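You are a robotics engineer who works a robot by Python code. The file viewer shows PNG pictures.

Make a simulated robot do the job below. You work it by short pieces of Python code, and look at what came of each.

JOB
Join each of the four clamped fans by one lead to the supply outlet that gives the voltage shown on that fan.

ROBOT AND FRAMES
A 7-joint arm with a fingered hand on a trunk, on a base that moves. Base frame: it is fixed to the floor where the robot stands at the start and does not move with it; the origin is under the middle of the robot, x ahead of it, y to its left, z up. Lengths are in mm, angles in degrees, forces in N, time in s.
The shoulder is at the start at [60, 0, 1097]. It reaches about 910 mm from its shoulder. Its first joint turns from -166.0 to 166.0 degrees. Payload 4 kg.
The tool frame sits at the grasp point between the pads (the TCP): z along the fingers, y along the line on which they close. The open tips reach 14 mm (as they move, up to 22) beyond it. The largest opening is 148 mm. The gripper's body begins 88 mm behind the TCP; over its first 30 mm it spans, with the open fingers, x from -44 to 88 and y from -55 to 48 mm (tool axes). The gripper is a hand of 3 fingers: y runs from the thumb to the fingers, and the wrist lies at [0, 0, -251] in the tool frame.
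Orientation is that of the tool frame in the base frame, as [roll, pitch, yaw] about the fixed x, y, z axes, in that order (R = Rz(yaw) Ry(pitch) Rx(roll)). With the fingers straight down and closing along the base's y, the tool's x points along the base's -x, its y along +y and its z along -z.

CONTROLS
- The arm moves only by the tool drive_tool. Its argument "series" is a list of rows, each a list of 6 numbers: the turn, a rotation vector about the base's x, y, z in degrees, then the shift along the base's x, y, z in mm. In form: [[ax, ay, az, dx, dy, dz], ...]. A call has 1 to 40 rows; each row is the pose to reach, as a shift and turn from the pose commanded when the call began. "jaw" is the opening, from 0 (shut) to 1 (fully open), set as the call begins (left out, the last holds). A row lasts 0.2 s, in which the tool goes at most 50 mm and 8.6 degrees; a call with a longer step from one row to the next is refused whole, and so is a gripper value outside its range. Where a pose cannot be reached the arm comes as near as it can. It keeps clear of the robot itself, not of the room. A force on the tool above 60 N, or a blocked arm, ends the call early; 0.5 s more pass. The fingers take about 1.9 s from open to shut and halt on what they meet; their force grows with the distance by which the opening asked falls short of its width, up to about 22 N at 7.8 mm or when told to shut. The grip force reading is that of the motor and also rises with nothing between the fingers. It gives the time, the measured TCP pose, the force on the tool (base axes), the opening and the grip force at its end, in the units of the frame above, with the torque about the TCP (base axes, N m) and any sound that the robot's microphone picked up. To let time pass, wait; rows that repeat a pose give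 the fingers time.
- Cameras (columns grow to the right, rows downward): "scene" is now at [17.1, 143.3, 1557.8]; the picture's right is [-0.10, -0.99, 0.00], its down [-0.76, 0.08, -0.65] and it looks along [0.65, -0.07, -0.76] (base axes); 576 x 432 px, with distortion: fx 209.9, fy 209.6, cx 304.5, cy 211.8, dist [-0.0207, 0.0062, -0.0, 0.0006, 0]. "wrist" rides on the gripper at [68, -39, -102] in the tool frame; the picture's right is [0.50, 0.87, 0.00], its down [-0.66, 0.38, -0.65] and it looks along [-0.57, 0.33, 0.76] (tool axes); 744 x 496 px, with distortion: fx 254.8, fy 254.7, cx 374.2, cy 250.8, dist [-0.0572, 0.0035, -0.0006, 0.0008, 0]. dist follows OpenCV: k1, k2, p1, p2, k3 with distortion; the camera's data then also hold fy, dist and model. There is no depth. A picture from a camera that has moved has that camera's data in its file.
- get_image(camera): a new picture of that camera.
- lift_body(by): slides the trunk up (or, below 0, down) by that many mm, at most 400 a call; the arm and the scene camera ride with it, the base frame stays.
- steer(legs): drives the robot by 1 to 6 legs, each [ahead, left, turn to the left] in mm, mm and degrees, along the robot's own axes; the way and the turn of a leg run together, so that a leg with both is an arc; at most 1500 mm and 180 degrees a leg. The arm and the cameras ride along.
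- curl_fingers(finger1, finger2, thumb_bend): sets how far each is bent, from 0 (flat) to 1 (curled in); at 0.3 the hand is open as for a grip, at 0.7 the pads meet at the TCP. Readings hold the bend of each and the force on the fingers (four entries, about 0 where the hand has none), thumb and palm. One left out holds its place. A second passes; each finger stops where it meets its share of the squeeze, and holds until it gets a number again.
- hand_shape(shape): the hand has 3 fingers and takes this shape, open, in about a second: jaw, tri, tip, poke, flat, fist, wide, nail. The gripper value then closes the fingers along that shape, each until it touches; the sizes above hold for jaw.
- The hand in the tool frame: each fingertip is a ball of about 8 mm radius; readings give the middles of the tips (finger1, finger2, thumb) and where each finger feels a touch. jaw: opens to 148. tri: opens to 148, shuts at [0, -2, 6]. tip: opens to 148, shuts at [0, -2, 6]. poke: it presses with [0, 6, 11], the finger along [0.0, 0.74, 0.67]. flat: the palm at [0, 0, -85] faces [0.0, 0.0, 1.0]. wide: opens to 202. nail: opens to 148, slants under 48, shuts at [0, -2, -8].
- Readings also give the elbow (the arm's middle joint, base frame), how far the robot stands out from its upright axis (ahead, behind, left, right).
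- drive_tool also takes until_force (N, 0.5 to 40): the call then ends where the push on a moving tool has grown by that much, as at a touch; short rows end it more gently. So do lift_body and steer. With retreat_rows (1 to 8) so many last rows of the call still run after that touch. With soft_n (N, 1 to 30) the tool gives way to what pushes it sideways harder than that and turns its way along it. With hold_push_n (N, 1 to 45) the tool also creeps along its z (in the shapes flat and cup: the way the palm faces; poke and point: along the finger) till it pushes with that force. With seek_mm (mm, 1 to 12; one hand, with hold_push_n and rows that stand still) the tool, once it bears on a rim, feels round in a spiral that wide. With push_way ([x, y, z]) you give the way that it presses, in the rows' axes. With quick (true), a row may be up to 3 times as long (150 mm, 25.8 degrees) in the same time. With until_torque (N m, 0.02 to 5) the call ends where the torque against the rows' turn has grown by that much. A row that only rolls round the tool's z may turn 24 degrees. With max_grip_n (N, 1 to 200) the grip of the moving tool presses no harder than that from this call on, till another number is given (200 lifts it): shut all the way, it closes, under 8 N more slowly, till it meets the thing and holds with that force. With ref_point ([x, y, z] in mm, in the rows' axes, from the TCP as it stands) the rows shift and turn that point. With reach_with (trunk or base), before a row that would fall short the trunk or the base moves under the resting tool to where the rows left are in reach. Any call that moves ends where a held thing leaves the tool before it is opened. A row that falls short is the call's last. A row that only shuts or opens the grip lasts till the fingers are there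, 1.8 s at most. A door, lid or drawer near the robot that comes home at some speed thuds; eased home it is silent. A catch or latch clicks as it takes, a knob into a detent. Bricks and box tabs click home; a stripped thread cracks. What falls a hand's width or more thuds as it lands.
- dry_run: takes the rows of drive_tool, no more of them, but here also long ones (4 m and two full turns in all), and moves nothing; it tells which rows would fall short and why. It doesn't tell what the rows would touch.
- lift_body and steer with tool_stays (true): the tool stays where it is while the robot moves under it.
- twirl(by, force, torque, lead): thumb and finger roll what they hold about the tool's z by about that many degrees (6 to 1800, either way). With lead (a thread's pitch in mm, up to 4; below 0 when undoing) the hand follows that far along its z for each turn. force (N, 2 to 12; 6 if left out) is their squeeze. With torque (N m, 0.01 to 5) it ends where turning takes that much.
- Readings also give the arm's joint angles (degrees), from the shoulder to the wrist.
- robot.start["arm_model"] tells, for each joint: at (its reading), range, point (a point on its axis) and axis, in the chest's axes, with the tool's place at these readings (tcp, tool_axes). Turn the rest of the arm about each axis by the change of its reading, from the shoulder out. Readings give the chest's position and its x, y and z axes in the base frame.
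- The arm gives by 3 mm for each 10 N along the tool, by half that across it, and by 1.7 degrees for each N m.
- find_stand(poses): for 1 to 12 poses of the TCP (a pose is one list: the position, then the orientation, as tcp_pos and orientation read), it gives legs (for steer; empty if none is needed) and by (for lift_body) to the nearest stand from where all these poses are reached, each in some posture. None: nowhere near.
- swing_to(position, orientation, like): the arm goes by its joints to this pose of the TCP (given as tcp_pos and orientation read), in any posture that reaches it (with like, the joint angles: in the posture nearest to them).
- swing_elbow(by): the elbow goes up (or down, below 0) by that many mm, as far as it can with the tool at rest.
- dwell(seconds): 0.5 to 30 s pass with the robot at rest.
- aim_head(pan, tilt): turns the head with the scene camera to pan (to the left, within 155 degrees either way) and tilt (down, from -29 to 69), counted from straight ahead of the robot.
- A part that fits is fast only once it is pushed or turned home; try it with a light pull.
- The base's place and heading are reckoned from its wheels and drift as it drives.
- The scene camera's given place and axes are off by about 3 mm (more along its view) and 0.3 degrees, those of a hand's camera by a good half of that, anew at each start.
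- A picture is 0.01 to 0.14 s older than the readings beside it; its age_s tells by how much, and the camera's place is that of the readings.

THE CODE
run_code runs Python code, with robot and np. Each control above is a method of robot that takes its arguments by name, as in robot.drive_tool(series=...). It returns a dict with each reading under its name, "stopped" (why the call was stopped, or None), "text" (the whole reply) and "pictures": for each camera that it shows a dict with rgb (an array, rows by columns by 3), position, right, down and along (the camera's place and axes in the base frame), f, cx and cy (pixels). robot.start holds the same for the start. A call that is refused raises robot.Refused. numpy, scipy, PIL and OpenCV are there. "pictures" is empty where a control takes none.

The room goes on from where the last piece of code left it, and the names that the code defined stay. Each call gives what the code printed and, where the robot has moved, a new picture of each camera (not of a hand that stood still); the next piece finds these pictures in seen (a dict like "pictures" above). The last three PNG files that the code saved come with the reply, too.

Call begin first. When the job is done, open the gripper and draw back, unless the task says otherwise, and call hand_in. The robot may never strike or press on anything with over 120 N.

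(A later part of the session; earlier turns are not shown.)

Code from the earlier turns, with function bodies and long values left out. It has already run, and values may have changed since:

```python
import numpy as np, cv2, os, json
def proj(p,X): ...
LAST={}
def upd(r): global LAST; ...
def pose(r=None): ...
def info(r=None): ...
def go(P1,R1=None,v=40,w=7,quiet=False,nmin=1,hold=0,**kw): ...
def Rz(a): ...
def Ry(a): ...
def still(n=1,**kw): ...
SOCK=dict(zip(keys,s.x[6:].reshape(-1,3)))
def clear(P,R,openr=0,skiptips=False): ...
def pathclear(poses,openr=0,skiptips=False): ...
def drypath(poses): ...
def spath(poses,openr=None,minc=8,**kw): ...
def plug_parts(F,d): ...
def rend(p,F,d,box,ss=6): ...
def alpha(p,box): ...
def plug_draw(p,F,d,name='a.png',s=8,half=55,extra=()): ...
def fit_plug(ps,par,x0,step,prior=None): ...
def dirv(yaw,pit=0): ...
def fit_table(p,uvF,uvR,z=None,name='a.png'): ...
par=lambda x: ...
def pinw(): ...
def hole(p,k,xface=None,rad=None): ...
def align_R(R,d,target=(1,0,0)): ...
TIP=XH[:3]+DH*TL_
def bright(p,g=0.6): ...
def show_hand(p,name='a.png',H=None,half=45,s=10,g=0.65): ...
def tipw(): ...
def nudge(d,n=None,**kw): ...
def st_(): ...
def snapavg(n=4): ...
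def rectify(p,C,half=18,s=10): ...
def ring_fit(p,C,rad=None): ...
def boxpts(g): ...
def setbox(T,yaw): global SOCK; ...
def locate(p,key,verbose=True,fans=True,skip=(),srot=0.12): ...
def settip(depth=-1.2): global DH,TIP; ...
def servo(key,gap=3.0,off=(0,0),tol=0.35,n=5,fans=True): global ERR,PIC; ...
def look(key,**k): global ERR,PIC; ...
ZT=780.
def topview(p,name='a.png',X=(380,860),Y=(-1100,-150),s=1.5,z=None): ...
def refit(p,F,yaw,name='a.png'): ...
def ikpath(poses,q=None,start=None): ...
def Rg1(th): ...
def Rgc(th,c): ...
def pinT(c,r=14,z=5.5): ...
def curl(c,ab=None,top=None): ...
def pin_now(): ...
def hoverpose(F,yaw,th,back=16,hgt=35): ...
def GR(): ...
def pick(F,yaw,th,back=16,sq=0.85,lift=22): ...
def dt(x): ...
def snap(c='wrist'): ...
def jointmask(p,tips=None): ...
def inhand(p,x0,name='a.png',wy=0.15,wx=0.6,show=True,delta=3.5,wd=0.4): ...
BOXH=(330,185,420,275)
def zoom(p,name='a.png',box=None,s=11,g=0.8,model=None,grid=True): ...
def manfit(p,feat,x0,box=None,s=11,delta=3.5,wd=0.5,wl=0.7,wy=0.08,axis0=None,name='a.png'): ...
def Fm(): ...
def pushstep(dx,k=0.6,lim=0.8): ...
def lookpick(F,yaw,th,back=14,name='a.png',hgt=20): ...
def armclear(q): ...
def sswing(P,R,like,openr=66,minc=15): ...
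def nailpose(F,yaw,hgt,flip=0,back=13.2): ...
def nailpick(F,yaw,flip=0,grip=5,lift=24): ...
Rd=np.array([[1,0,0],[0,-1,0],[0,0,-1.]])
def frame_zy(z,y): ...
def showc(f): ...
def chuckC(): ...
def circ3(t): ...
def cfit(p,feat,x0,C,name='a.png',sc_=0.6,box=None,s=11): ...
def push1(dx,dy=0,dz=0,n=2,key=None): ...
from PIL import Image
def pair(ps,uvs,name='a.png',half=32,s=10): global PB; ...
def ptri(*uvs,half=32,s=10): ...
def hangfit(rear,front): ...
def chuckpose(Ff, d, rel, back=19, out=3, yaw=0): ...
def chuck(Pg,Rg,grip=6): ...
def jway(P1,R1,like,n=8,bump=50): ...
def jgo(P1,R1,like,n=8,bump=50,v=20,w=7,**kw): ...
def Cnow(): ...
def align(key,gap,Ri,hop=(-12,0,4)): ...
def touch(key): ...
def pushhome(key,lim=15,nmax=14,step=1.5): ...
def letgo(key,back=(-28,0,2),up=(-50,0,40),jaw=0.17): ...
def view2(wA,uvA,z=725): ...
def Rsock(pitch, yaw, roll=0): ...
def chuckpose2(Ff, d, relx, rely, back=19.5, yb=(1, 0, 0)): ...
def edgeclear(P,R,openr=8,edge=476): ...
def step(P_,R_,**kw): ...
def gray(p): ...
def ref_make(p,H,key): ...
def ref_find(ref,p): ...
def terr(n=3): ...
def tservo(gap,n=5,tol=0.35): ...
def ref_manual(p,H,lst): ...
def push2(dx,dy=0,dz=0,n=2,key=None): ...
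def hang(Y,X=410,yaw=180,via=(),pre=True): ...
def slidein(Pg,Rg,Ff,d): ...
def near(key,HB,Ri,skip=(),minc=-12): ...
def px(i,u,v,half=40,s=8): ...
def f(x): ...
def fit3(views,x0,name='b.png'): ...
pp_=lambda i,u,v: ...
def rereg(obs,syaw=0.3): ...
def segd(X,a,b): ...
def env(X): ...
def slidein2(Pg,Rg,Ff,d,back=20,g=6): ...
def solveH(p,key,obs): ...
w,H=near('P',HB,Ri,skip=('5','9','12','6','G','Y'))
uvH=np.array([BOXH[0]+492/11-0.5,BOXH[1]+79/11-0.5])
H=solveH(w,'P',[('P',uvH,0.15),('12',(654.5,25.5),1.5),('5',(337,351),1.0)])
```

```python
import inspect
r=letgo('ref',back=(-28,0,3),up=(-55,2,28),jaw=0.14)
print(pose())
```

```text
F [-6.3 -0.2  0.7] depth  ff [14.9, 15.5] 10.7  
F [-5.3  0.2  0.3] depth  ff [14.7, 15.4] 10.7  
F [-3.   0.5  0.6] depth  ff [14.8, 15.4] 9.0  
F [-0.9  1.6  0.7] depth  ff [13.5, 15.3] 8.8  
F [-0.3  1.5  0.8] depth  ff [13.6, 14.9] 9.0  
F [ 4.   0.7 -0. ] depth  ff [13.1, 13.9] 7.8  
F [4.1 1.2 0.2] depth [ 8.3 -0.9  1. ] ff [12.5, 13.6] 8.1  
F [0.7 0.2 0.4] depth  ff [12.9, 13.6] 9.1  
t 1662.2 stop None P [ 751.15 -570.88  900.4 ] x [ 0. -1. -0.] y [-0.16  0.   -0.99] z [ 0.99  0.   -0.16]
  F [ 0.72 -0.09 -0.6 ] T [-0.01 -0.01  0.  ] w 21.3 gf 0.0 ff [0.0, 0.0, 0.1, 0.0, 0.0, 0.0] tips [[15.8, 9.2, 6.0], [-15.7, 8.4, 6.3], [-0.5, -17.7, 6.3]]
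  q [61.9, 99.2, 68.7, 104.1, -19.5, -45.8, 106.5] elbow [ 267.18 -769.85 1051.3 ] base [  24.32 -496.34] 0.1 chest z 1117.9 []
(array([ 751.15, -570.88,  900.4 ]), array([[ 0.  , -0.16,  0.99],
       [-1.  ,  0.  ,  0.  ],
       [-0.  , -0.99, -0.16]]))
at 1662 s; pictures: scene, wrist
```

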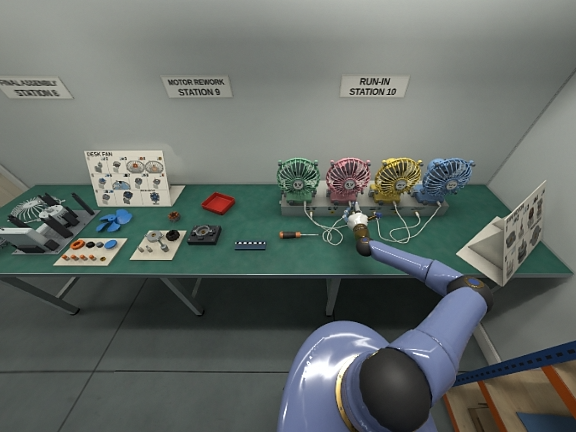

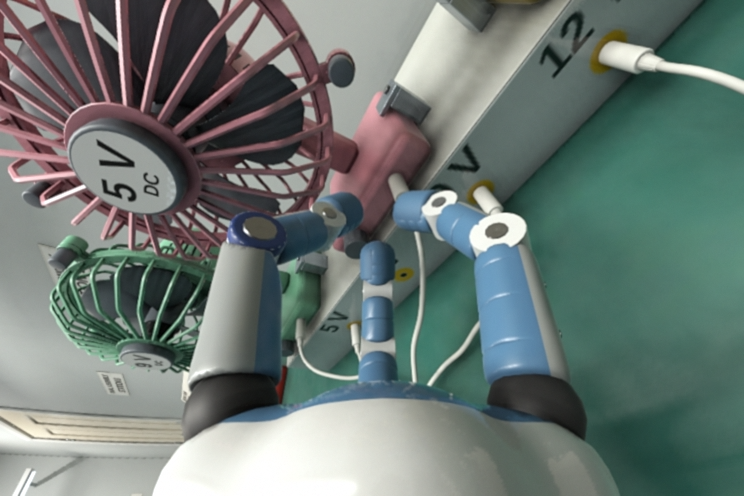

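```python
P,R=pose()
r=spath([(np.array([640,-570,960.]),R)],v=12)
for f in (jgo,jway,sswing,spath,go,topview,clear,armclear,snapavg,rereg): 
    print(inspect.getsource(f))
```

```text
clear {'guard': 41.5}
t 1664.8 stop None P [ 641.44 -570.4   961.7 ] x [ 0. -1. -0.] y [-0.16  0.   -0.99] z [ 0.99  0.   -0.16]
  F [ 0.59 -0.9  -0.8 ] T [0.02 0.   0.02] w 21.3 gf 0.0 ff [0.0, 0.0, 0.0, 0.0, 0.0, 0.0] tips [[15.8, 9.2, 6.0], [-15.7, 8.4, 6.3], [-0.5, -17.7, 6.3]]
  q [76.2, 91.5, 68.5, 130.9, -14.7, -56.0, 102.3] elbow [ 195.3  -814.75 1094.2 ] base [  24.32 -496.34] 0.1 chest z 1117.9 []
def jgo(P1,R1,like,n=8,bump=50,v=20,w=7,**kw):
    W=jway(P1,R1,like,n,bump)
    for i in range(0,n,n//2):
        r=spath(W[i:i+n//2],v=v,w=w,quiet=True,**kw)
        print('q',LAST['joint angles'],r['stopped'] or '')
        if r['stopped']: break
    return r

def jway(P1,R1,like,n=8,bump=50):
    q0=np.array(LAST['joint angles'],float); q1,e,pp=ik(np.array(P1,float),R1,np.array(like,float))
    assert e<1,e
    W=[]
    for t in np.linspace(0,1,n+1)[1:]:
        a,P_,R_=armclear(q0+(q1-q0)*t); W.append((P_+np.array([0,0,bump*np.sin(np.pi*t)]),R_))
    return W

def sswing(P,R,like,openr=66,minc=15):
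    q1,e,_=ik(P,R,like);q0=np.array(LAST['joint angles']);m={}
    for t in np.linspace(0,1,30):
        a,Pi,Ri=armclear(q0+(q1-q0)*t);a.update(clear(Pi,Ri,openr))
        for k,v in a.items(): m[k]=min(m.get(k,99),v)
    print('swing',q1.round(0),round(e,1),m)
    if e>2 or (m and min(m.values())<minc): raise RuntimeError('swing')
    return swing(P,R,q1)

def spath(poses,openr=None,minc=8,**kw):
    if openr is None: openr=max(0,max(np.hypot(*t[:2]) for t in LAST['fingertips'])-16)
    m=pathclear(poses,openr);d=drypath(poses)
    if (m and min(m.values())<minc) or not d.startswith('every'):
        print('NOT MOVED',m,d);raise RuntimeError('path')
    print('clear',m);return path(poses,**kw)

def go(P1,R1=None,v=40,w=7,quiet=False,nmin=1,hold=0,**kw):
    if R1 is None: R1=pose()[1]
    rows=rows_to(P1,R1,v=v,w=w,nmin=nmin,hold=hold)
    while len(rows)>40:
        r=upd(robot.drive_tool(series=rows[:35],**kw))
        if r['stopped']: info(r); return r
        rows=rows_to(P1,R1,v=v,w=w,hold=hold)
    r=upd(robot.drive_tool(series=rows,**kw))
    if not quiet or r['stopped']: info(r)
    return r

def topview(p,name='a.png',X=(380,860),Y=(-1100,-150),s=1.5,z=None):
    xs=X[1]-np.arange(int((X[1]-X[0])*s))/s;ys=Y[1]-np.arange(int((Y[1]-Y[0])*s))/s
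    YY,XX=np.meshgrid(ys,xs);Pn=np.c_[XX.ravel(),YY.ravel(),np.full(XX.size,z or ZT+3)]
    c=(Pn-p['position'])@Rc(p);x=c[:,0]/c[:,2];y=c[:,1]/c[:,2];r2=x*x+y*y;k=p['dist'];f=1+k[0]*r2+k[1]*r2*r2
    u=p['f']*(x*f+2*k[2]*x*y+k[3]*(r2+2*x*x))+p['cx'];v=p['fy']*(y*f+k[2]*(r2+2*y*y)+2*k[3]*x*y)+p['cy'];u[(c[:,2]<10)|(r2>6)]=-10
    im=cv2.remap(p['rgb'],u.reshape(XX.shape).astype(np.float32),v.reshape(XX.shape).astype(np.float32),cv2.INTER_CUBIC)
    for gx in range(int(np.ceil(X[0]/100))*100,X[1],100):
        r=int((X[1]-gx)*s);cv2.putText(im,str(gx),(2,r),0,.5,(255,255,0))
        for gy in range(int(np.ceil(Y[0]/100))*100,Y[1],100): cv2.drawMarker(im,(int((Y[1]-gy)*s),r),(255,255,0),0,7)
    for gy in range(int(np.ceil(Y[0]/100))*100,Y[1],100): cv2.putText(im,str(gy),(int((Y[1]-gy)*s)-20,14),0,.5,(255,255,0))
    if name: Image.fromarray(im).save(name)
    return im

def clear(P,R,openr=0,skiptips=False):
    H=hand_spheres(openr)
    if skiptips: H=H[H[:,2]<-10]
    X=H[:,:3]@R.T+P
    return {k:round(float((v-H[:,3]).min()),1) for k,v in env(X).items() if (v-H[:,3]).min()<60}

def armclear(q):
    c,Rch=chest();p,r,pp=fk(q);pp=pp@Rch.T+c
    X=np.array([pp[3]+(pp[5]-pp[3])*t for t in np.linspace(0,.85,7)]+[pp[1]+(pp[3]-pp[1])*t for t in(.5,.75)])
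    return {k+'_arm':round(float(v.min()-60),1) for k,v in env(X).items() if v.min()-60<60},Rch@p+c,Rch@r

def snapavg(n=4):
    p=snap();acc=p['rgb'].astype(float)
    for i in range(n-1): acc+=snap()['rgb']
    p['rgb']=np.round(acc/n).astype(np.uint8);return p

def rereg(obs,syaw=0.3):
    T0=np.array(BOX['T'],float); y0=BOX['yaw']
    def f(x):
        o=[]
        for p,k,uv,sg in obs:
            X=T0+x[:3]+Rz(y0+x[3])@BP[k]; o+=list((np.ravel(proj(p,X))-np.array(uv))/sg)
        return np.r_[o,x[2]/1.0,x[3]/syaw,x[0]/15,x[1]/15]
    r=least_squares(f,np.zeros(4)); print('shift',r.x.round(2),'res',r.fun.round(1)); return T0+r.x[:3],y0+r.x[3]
at 1665 s; pictures: scene, wrist
```

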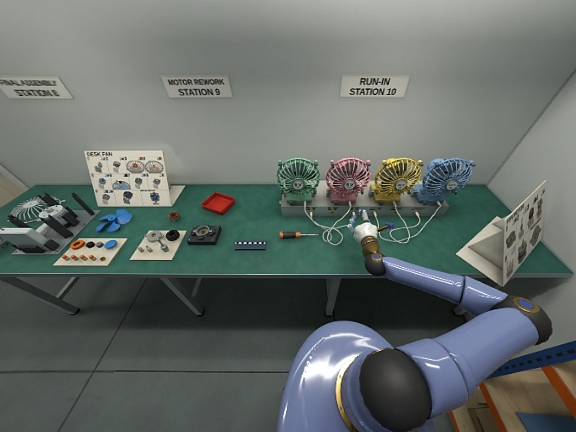

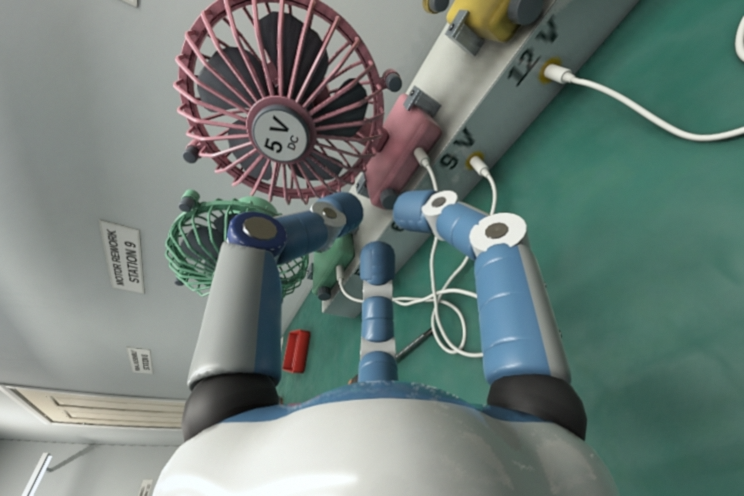

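```python
r=jgo(np.array([560,-640,1000.]),Rz(90)@Rd,[58,38,49,122,-45,41,22],8,20)
info(r)
p=snapavg(3)
topview(p,'a.png',X=(440,880),Y=(-1200,-330),s=1.4)
```

```text
clear {}
q [67.0, 67.6, 66.5, 110.9, -47.8, 9.6, 77.7] 
clear {}
q [61.4, 54.1, 73.7, 90.6, -52.9, 76.2, 20.2] 
t 1671.9 stop None P [ 558.94 -639.68 1000.2 ] x [0.01 1.   0.01] y [ 1.   -0.01  0.  ] z [ 0.    0.01 -1.  ]
  F [ 0.14 -0.17 -0.3 ] T [0.02 0.   0.01] w 21.3 gf 0.1 ff [0.0, 0.0, 0.1, 0.0, 0.0, 0.1] tips [[15.8, 9.2, 6.0], [-15.7, 8.4, 6.3], [-0.5, -17.7, 6.3]]
  q [61.4, 54.1, 73.7, 90.6, -52.9, 76.2, 20.2] elbow [ 245.93 -721.54 1305.1 ] base [  24.32 -496.34] 0.1 chest z 1116.0 []
at 1672 s; pictures: scene, wrist, a.png
```

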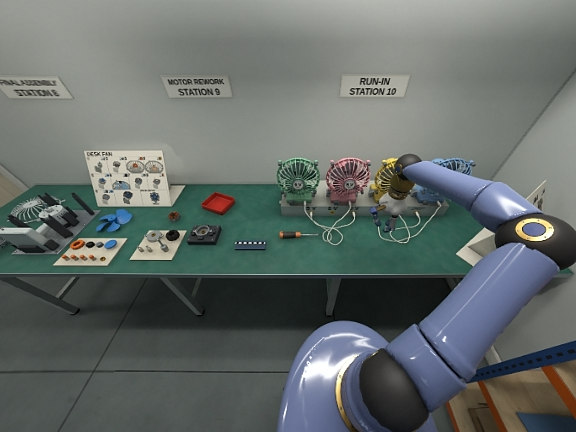

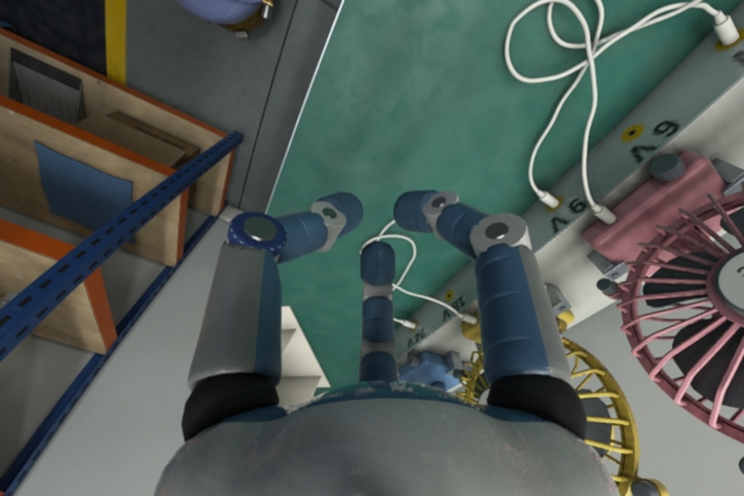

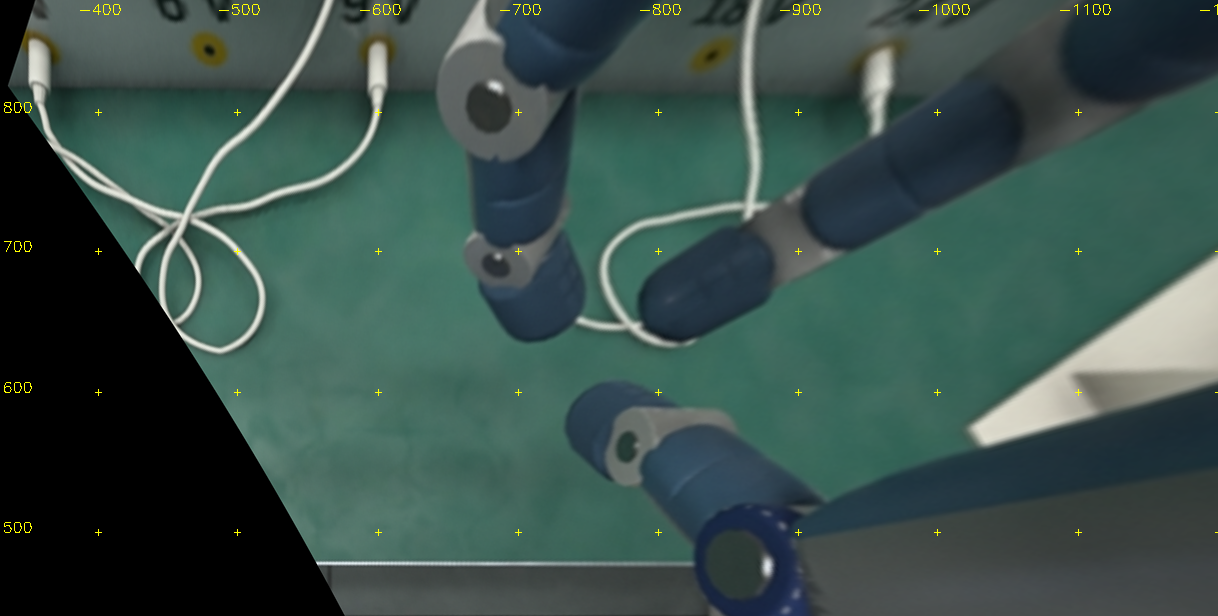

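```python
import types
r=upd(robot.steer(legs=[[20,-180,0]]));info(r)
P,R=pose()
r=spath([(np.array([600,-900,980.]),R)],v=15)
p=snapavg(3)
topview(p,'a.png',X=(440,880),Y=(-1200,-500),s=1.6)
```

```text
t 1673.6 stop None P [ 579.41 -819.31  999.5 ] x [0.01 1.   0.01] y [ 1.   -0.01  0.  ] z [ 0.    0.01 -1.  ]
  F [-0.38  0.38  0.3 ] T [ 0.   -0.04  0.01] w 21.3 gf 0.1 ff [0.0, 0.1, 0.0, 0.1, 0.0, 0.0] tips [[15.8, 9.2, 6.0], [-15.7, 8.4, 6.3], [-0.5, -17.7, 6.3]]
  q [61.3, 54.2, 73.6, 90.6, -52.9, 76.2, 20.3] elbow [ 265.48 -902.3  1307.8 ] base [  43.05 -676.21] 0.2 chest z 1116.4 []
clear {}
t 1675.1 stop None P [ 598.25 -900.3   980.4 ] x [0.01 1.   0.01] y [ 1.   -0.01  0.  ] z [ 0.    0.01 -1.  ]
  F [ 1.01 -0.43  0.2 ] T [-0.05 -0.01 -0.01] w 21.3 gf 0.1 ff [0.0, 0.0, 0.0, 0.0, 0.0, 0.0] tips [[15.8, 9.2, 6.0], [-15.7, 8.4, 6.3], [-0.5, -17.7, 6.3]]
  q [61.2, 60.0, 69.5, 78.0, -55.4, 78.7, 8.6] elbow [ 275.56 -916.39 1273.2 ] base [  43.08 -675.89] 0.2 chest z 1116.4 []
at 1675 s; pictures: scene, wrist, a.png
```

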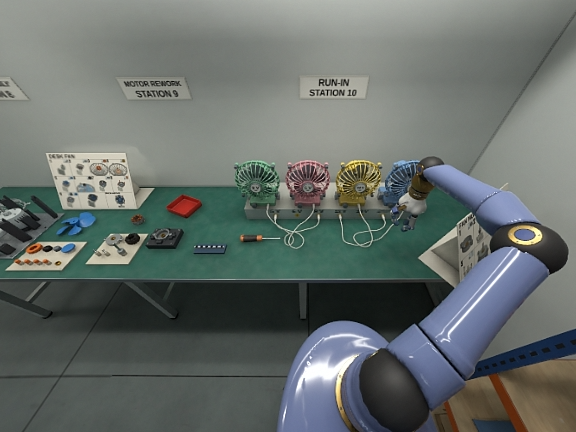

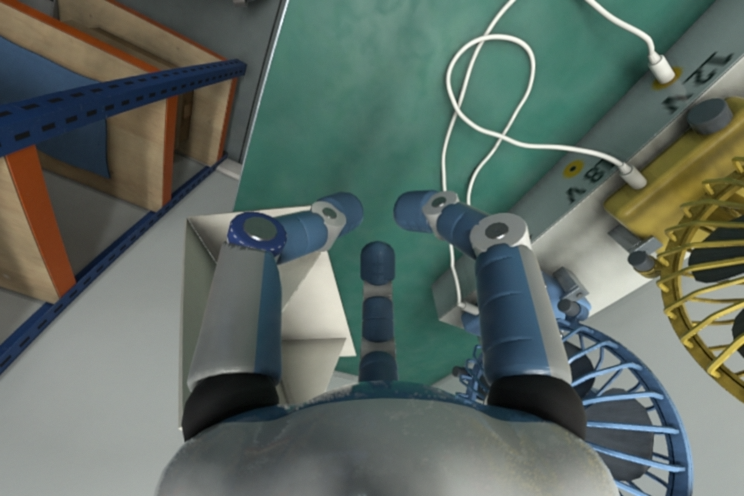

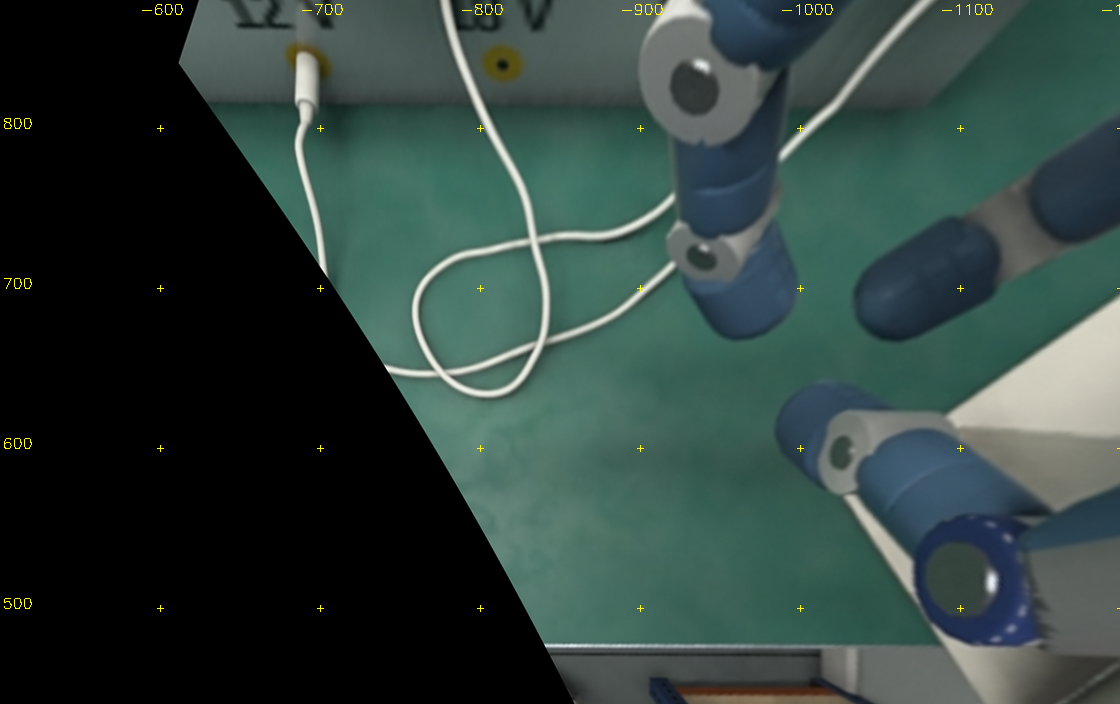

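```python
P,R=pose();R0=Rz(90)@Rd
r=spath([(np.array([575,-840,900.]),R0)],v=15,quiet=True)
r=still(4,jaw=0.3)
print(LAST['fingertips'])
r=spath([(np.array([575,-840,815.]),R0)],v=10,minc=5)
p=snapavg(2)
topview(p,'a.png',X=(440,880),Y=(-1200,-500),s=1.6)
```

```text
clear {}
[[26.3, 15.2, 6.1], [-25.1, 15.2, 6.0], [0.1, -29.6, 5.5]]
clear {'bench': 21.5}
t 1680.5 stop None P [ 575.74 -837.86  814.7 ] x [-0.  1.  0.] y [1. 0. 0.] z [ 0.  0. -1.]
  F [ 0.18 -0.08  0.7 ] T [-0.03  0.02  0.02] w 45.2 gf 0.1 ff [0.1, 0.0, 0.0, 0.0, 0.0, 0.1] tips [[26.3, 15.2, 6.1], [-25.1, 15.2, 6.0], [0.1, -29.6, 5.5]]
  q [57.4, 69.2, 58.7, 93.8, -67.8, 59.3, 24.3] elbow [ 302.2  -924.27 1217.4 ] base [  43.08 -675.89] 0.2 chest z 1117.4 []
at 1681 s; pictures: scene, wrist, a.png
```

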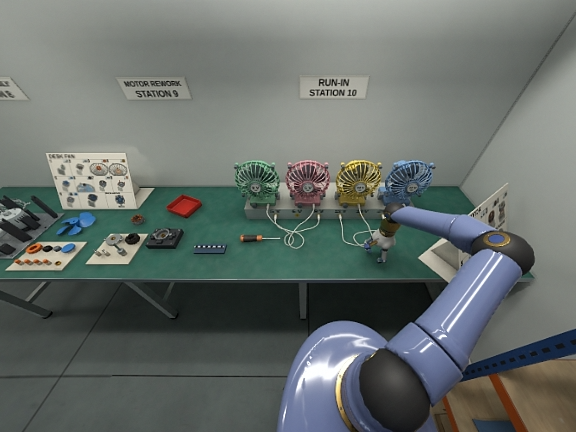

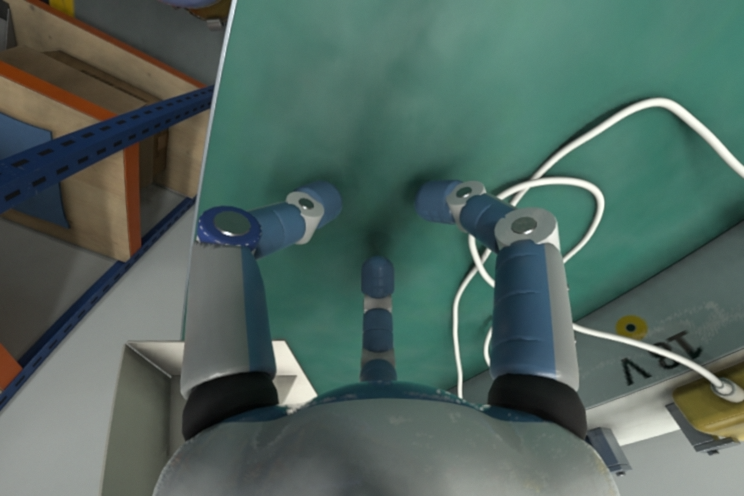

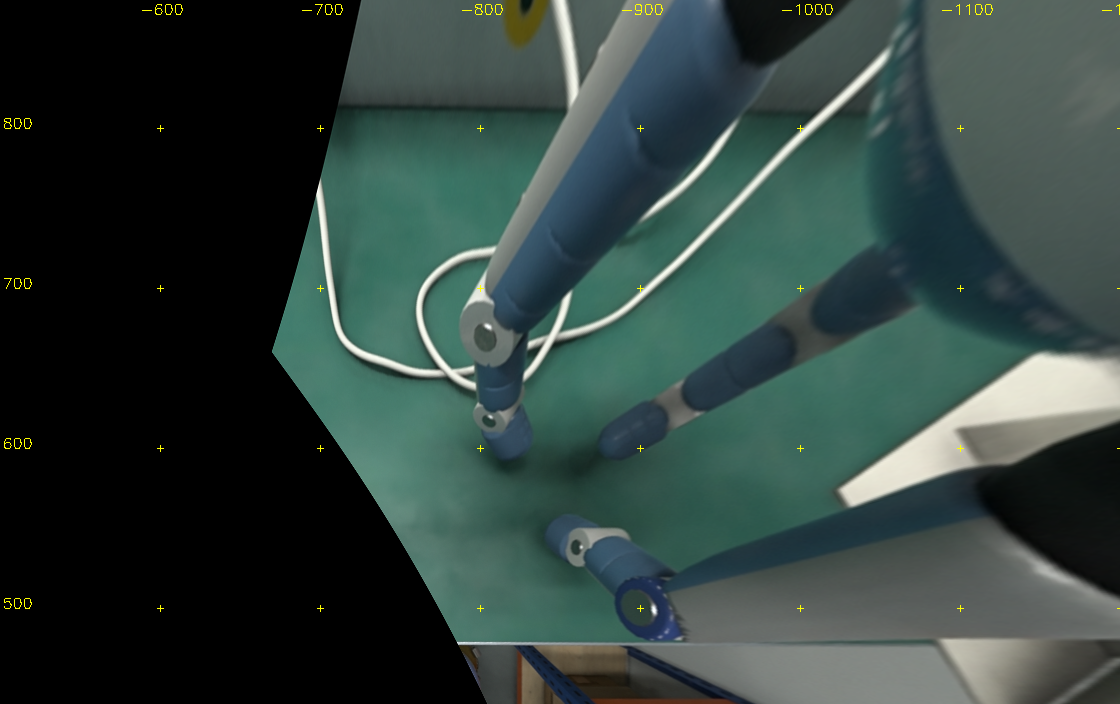

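```python
Rt=Ry(-20)@R0
print(Rt.round(2))
TH=np.array(LAST['fingertips'][2])
def thumbP(x,y,h,R=Rt): return np.array([x,y,ZT+8+h])-R@TH
r=spath([(thumbP(605,-808,15),Rt)],v=8,minc=3)
r=go(thumbP(605,-808,-4),Rt,v=1,until_force=1.5)
P,R=pose();th=P+R@np.array(LAST['fingertips'][2]);print('thumb',th)
HZ=th[2]-ZT-8
print(clear(thumbP(712,-785,1),Rt,14))
```

```text
[[ 0.    0.94  0.34]
 [ 1.   -0.    0.  ]
 [ 0.    0.34 -0.94]]
clear {'bench': 14.7}
t 1682.7 stop None P [ 630.9  -809.97  818.4 ] x [0. 1. 0.] y [ 0.94 -0.    0.33] z [ 0.33  0.   -0.94]
  F [ 0.8  -0.67 -0.1 ] T [-0.01  0.01 -0.01] w 45.2 gf 0.1 ff [0.0, 0.0, 0.1, 0.0, 0.1, 0.0] tips [[26.3, 15.2, 6.1], [-25.1, 15.2, 6.0], [0.1, -29.6, 5.5]]
  q [57.1, 66.1, 56.3, 102.8, -86.1, 38.7, 43.5] elbow [ 299.25 -922.03 1231.3 ] base [  43.04 -675.98] 0.2 chest z 1116.6 []
t 1686.4 stop stopped in row 16: the force on the tool changed by as much as was asked; the commanded pose now lies on the row's line, as far along as the tool got P [ 631.38 -806.8   804.2 ] x [0. 1. 0.] y [ 0.94 -0.    0.34] z [ 0.34 -0.   -0.94]
  F [-0.17 -0.14  1.5 ] T [-0.06  0.07 -0.03] w 44.1 gf 0.0 ff [0.1, 0.0, 0.0, 0.1, 1.9, 0.0] tips [[26.3, 15.2, 6.1], [-25.1, 15.2, 6.0], [0.2, -29.1, 6.0]]
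  q [56.6, 67.5, 55.3, 102.9, -89.2, 37.7, 45.7] elbow [ 304.72 -922.96 1223.1 ] base [  43.04 -675.98] 0.2 chest z 1116.3 [('touch', [None, None, [-0.2, -31.4, 14.1]])]
thumb [ 606.06 -806.56  788.65]
{'bench': 0.9, 'box': 52.7, 'guard': 51.8, 'foot': 55.6}
at 1686 s; pictures: scene, wrist
```

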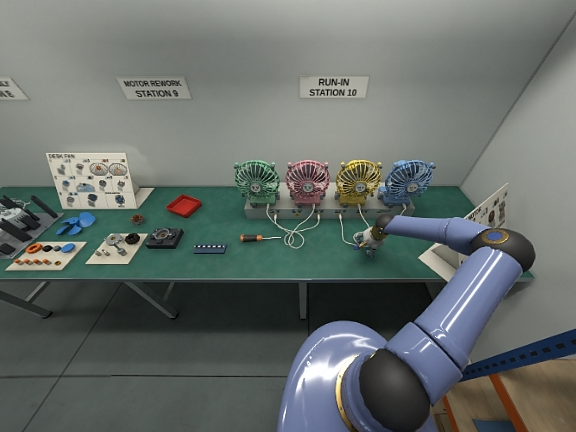

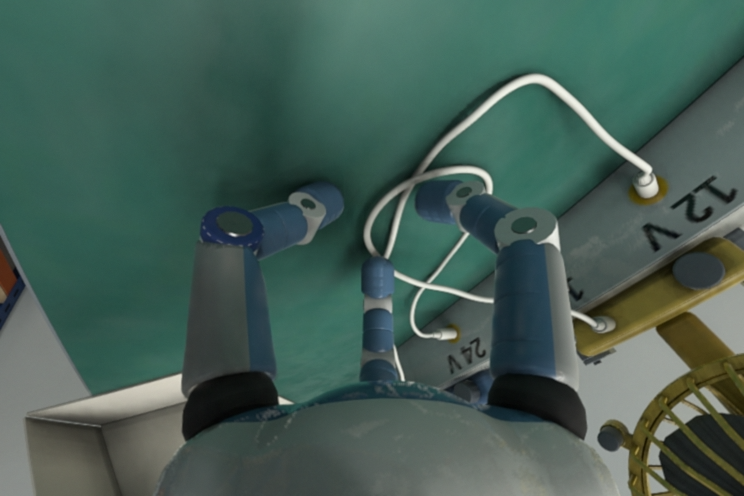

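```python
r=go(thumbP(606,-807,1.8),Rt,v=1,quiet=True)
r=go(thumbP(665,-795,1.8),Rt,v=4,until_force=3)
P,R=pose();print('thumb',P+R@np.array(LAST['fingertips'][2]))
```

```text
t 1690.5 stop None P [ 690.77 -796.8   804.3 ] x [-0.  1. -0.] y [0.94 0.   0.34] z [ 0.34  0.   -0.94]
  F [-0.37  0.16 -0.7 ] T [ 0.01 -0.    0.02] w 45.4 gf 0.0 ff [0.0, 0.1, 0.1, 0.0, 0.1, 0.0] tips [[26.3, 15.2, 6.1], [-25.1, 15.2, 6.0], [0.8, -30.7, 6.8]]
  q [48.9, 72.2, 56.1, 88.6, -82.1, 41.5, 37.4] elbow [ 340.93 -903.83 1197.9 ] base [  43.08 -675.89] 0.2 chest z 1116.2 []
thumb [ 664.22 -796.05  787.46]
at 1691 s; pictures: scene, wrist
```

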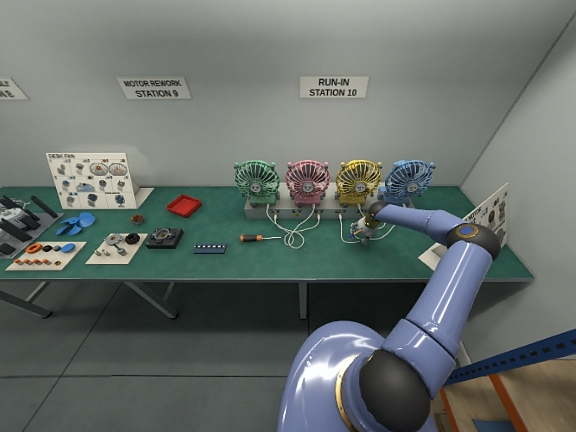

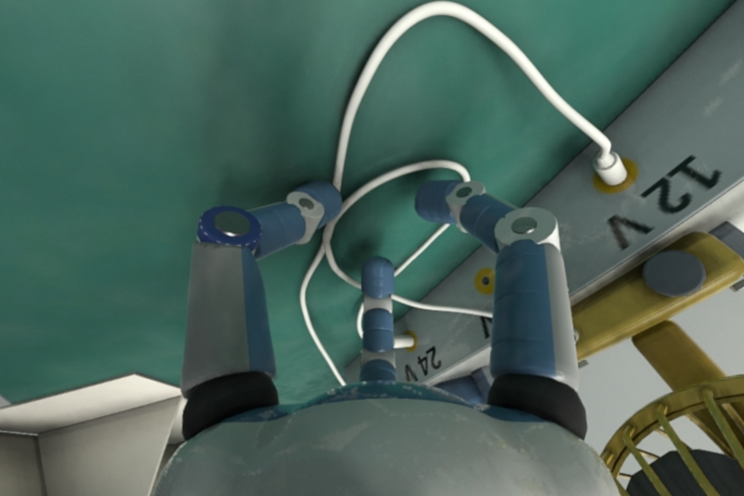

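```python
r=go(thumbP(716,-778,2.0),Rt,v=4,until_force=3)
p1=snap();Image.fromarray(p1['rgb']).save('b.png')
r=go(thumbP(700,-780,4),Rt,v=4,quiet=True)
r=go(thumbP(660,-790,50),Rt,v=8,until_force=3,quiet=True)
r=spath([(np.array([620,-900,930.]),R0)],v=15)
p=snapavg(2)
topview(p,'a.png',X=(440,880),Y=(-1200,-500),s=1.6)
```

```text
t 1692.4 stop stopped in row 7: the force on the tool changed by as much as was asked; the commanded pose now lies on the row's line, as far along as the tool got P [ 707.16 -789.98  805.9 ] x [ 0.  1. -0.] y [ 0.94 -0.    0.35] z [ 0.35 -0.   -0.94]
  F [ 0.59 -0.14 -0.4 ] T [ 0.01 -0.03  0.01] w 45.4 gf 0.0 ff [0.0, 0.1, 0.0, 0.1, 0.1, 0.0] tips [[26.3, 15.2, 6.1], [-25.1, 15.2, 6.0], [0.8, -30.7, 6.8]]
  q [46.9, 74.1, 56.9, 84.9, -82.1, 42.7, 36.4] elbow [ 347.34 -891.34 1192.5 ] base [  43.08 -675.89] 0.2 chest z 1117.9 []
clear {'bench': 58.9}
t 1699.4 stop None P [ 621.25 -899.13  930.2 ] x [-0.    1.    0.01] y [ 1.  0. -0.] z [-0.    0.01 -1.  ]
  F [-0.68 -0.58 -0.9 ] T [0.02 0.   0.04] w 45.3 gf 0.1 ff [0.1, 0.1, 0.1, 0.0, 0.0, 0.1] tips [[26.3, 15.2, 6.1], [-25.1, 15.2, 6.0], [0.8, -30.7, 6.8]]
  q [56.9, 66.1, 66.4, 74.4, -59.5, 75.8, 8.7] elbow [ 302.86 -917.38 1243.1 ] base [  43.04 -675.98] 0.2 chest z 1118.4 []
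at 1699 s; pictures: scene, wrist, b.png, a.png
```

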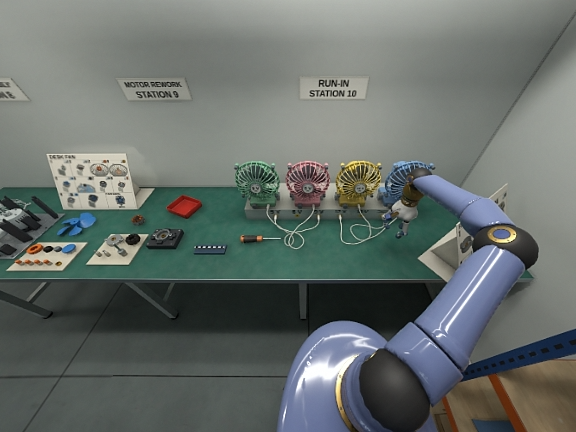

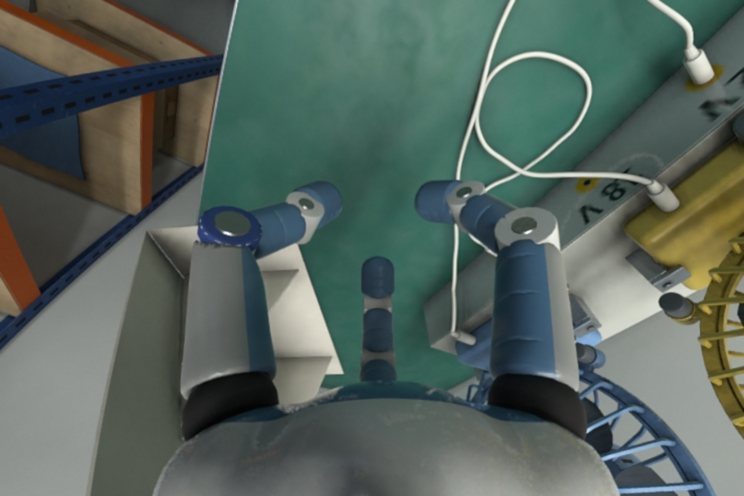

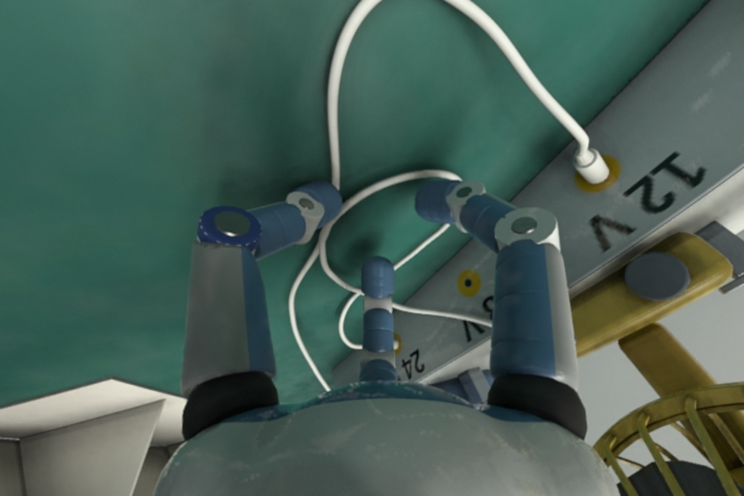

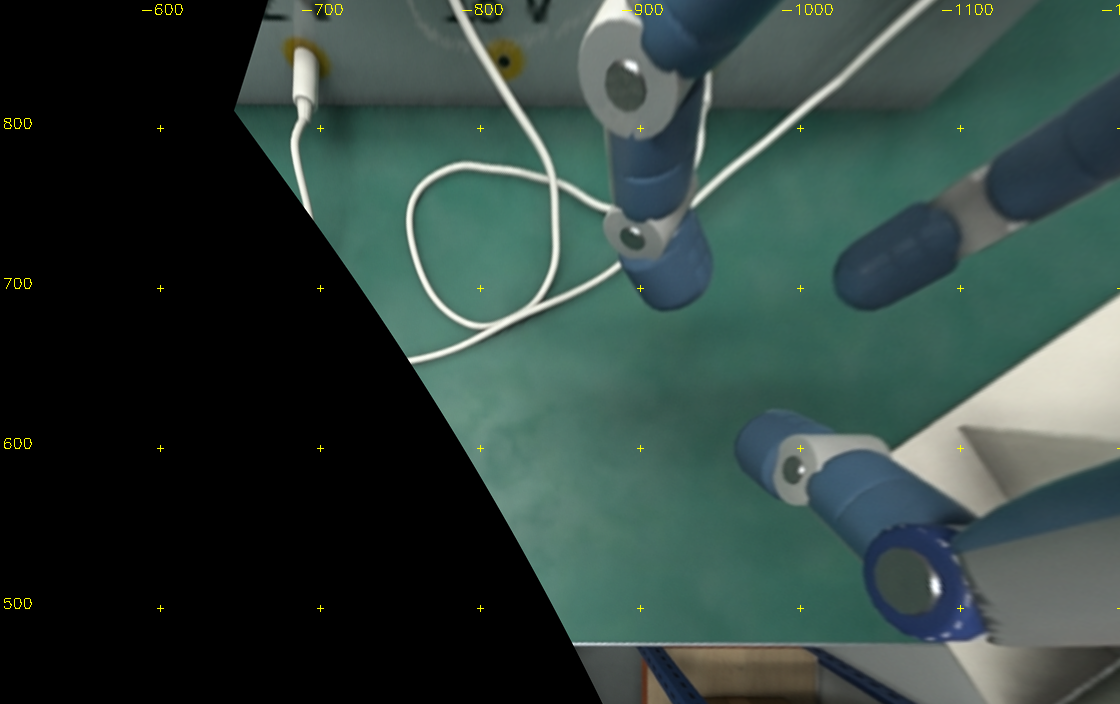

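```python
R2=Rz(40)@Rt
r=spath([(thumbP(632,-785,60,R2),R2),(thumbP(632,-785,12,R2),R2)],v=12,minc=3)
r=go(thumbP(632,-785,2.2,R2),R2,v=1.5,until_force=2.5)
P,R=pose();print('thumb',P+R@np.array(LAST['fingertips'][2]))
print(clear(thumbP(700,-710,2,R2),R2,14))
```

```text
clear {'bench': 11.6}
t 1703.4 stop None P [ 650.59 -768.9   812.6 ] x [-0.64  0.77 -0.  ] y [0.73 0.6  0.34] z [ 0.26  0.21 -0.94]
  F [ 0.05 -0.89  0.5 ] T [-0.01  0.01 -0.01] w 45.3 gf 0.1 ff [0.0, 0.0, 0.0, 0.0, 0.0, 0.0] tips [[26.3, 15.2, 6.1], [-25.1, 15.2, 6.0], [0.8, -30.7, 6.8]]
  q [58.6, 78.9, 67.3, 92.5, -74.7, 47.7, -12.3] elbow [ 304.52 -941.02 1168.8 ] base [  43.08 -675.89] 0.2 chest z 1118.4 []
t 1704.7 stop None P [ 653.42 -768.15  807.  ] x [-0.64  0.76 -0.  ] y [0.72 0.6  0.35] z [ 0.27  0.22 -0.94]
  F [ 0.67  0.04 -0.2 ] T [-0.01  0.   -0.04] w 45.3 gf 0.1 ff [0.0, 0.0, 0.1, 0.0, 0.0, 0.0] tips [[26.3, 15.2, 6.1], [-25.1, 15.2, 6.0], [0.8, -30.7, 6.8]]
  q [58.4, 79.8, 67.0, 91.7, -74.7, 47.1, -13.5] elbow [ 303.09 -941.07 1166.8 ] base [  43.04 -675.98] 0.2 chest z 1118.4 []
thumb [ 632.72 -784.57  789.92]
{'bench': 1.9, 'box': 47.8, 'guard': 53.5, 'foot': 45.5}
at 1705 s; pictures: scene, wrist
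```

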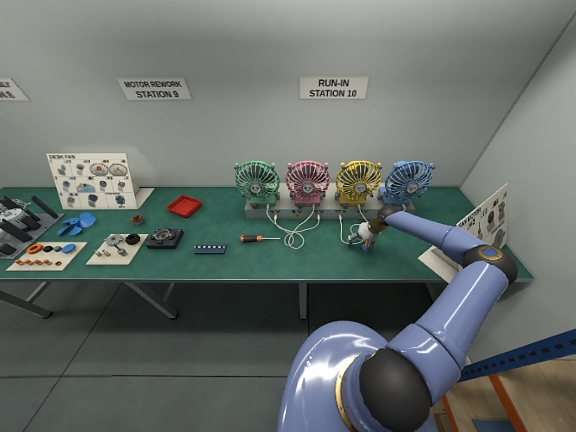

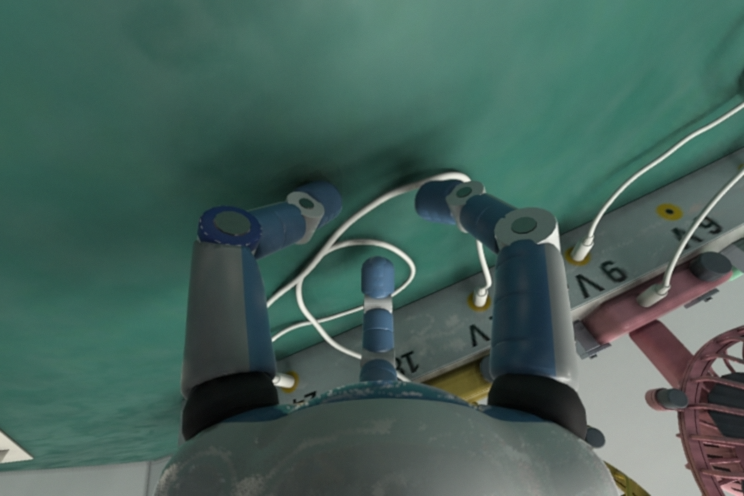

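```python
r=go(thumbP(695,-715,2.2,R2),R2,v=4,until_force=4)
P,R=pose();print('thumb',P+R@np.array(LAST['fingertips'][2]))
```

```text
t 1709.9 stop None P [ 712.09 -697.61  807.5 ] x [-0.64  0.76 -0.  ] y [0.72 0.61 0.34] z [ 0.26  0.22 -0.94]
  F [-0.06 -1.17  0.7 ] T [-0.1   0.01  0.07] w 45.1 gf 0.0 ff [0.0, 0.1, 0.1, 0.0, 0.0, 0.0] tips [[26.3, 15.2, 6.1], [-25.1, 15.2, 6.0], [-0.2, -31.4, 5.3]]
  q [43.9, 82.1, 67.2, 78.8, -73.3, 49.7, -10.9] elbow [ 368.7  -881.54 1145.6 ] base [  43.04 -675.98] 0.2 chest z 1117.6 []
thumb [ 691.08 -715.65  791.78]
at 1710 s; pictures: scene, wrist
```

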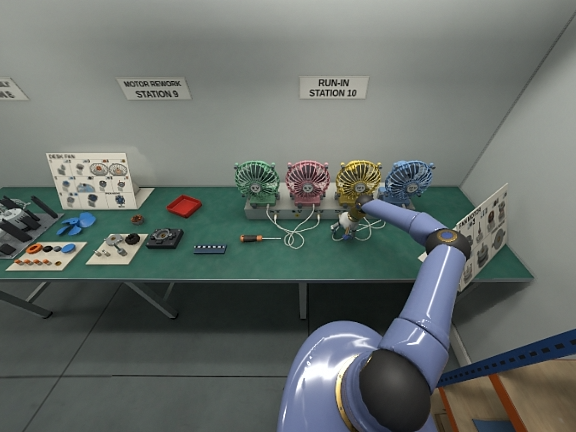

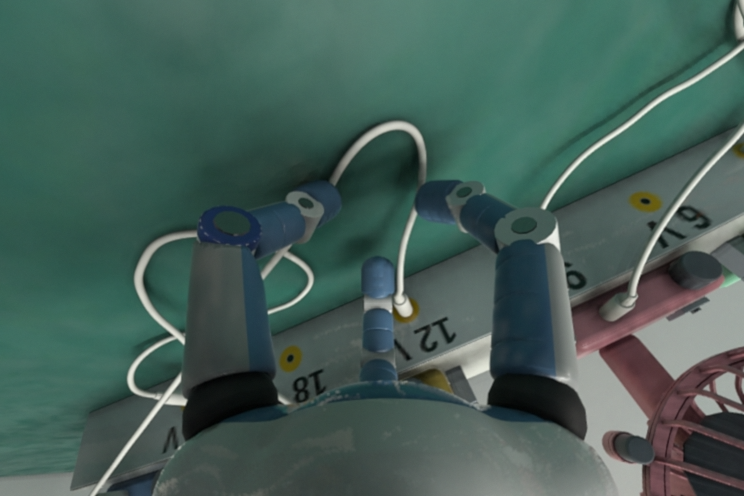

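```python
r=go(thumbP(684,-724,6,R2),R2,v=3,quiet=True)
r=go(thumbP(660,-750,60,R2),R2,v=8,until_force=3,quiet=True)
r=spath([(np.array([600,-850,990.]),R0)],v=15)
p=snapavg(2)
topview(p,'a.png',X=(440,880),Y=(-1200,-500),s=1.6)
ps=seen['scene']
r=robot.get_image(camera='scene')
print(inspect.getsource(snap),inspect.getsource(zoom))
```

```text
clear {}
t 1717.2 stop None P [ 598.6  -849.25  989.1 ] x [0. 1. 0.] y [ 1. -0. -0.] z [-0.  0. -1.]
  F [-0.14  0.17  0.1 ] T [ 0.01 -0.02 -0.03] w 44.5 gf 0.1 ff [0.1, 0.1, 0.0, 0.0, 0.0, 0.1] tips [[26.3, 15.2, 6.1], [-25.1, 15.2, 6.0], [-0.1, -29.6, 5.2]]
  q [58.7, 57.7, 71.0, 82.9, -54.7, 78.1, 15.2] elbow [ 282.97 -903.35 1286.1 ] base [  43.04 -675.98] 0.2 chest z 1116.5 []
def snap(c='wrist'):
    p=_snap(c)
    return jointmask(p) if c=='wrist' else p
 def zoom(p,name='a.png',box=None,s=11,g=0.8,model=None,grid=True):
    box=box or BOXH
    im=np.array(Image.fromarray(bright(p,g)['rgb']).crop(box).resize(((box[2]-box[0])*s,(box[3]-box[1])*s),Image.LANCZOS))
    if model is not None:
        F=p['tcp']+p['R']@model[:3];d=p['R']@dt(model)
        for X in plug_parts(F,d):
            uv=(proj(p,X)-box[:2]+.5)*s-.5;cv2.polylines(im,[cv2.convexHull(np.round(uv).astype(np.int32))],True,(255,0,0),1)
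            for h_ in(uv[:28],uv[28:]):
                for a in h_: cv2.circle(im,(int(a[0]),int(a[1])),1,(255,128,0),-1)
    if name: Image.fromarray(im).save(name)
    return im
at 1717 s; pictures: scene, wrist, a.png
```

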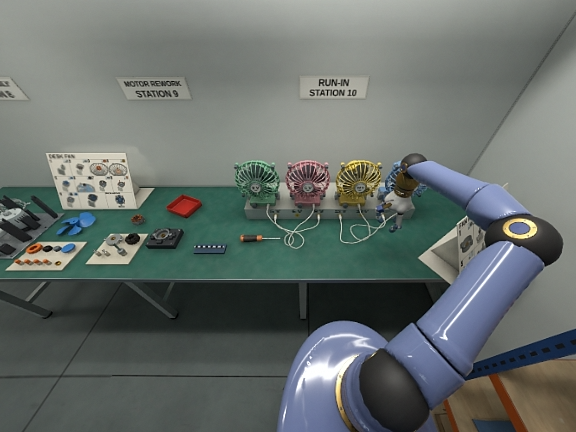

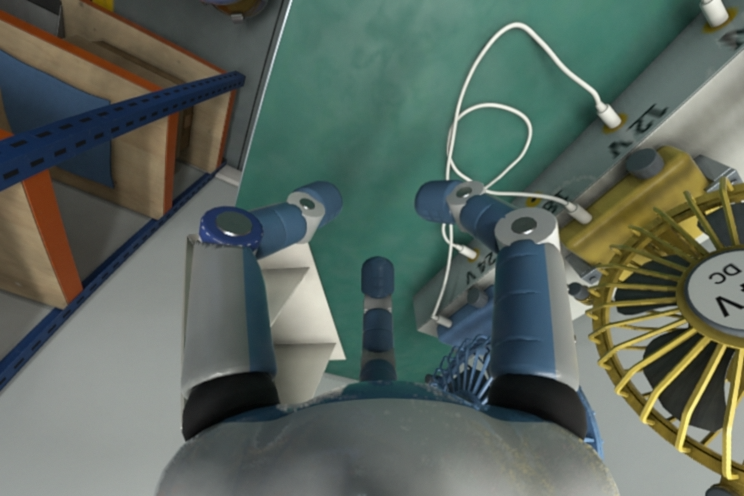

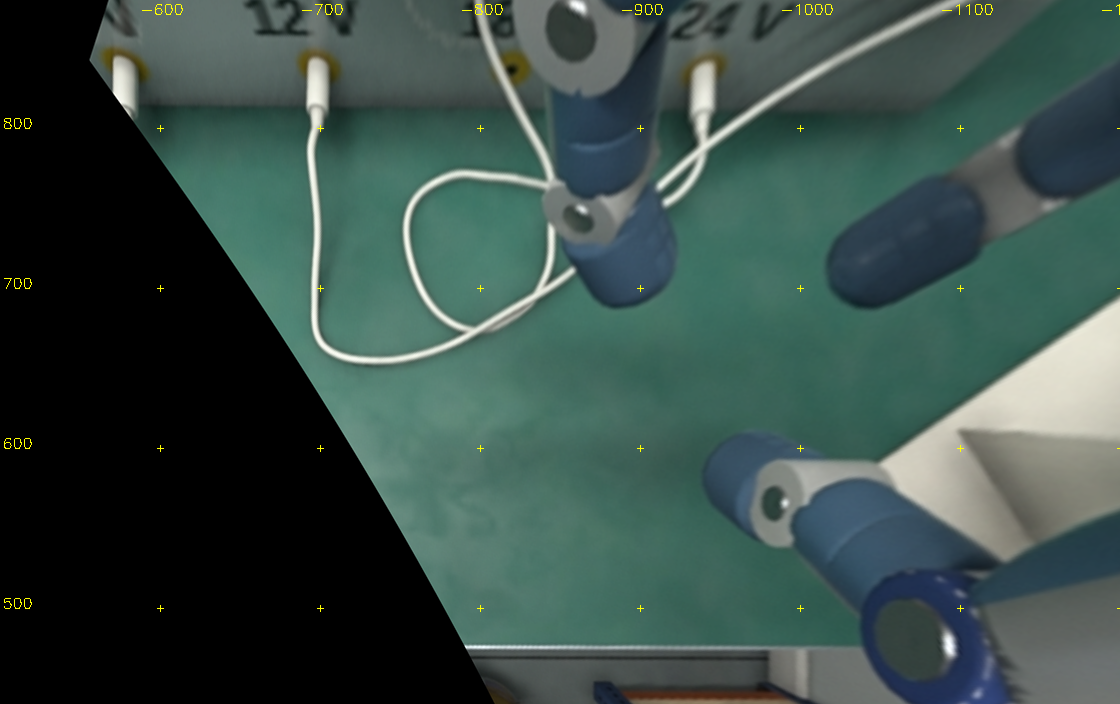

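```python
def crop(p,X,half=34,s=5):
    u,v=np.ravel(proj(p,np.array(X,float)))
    u=int(round(u));v=int(round(v))
    return np.array(Image.fromarray(p['rgb']).crop((u-half,v-half,u+half,v+half)).resize((2*half*s,2*half*s),Image.LANCZOS))
print(SOCK)
VW={}
for Y in (-960,-860,-740):
    r=spath([(np.array([690,Y,900.]),Rt)],v=15,quiet=True)
    VW[Y]=snapavg(3)
ims=[]
def sp(k): 
    s=SOCK[k]; return np.array(s[:3] if np.ndim(s)==1 else s[0],float)+[-12,0,0]
rows=[[crop(VW[-960],sp('24')),crop(VW[-960],sp('B')),crop(VW[-860],sp('24')),crop(VW[-860],sp('B'))],
      [crop(VW[-860],sp('Y')),crop(VW[-740],sp('12')),crop(VW[-740],sp('Y')),crop(VW[-740],sp('9'))]]
Image.fromarray(np.vstack([np.hstack(r) for r in rows])).save('a.png')
Image.fromarray(VW[-960]['rgb']).save('b.png')
```

```text
{'5': array([ 817.92, -378.06,  810.21]), '6': array([ 817.14, -488.16,  810.21]), '9': array([ 816.37, -598.25,  810.21]), '12': array([ 815.6 , -708.35,  810.21]), '18': array([ 814.82, -818.45,  810.21]), '24': array([ 814.05, -928.55,  810.21]), 'G': array([ 833.15, -345.5 ,  871.63]), 'P': array([ 831.57, -570.8 ,  871.63]), 'Y': array([ 829.99, -796.1 ,  871.63]), 'B': array([  828.41, -1021.4 ,   871.63])}
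clear {}
clear {}
clear {}
at 1724 s; pictures: scene, wrist, a.png, b.png
```

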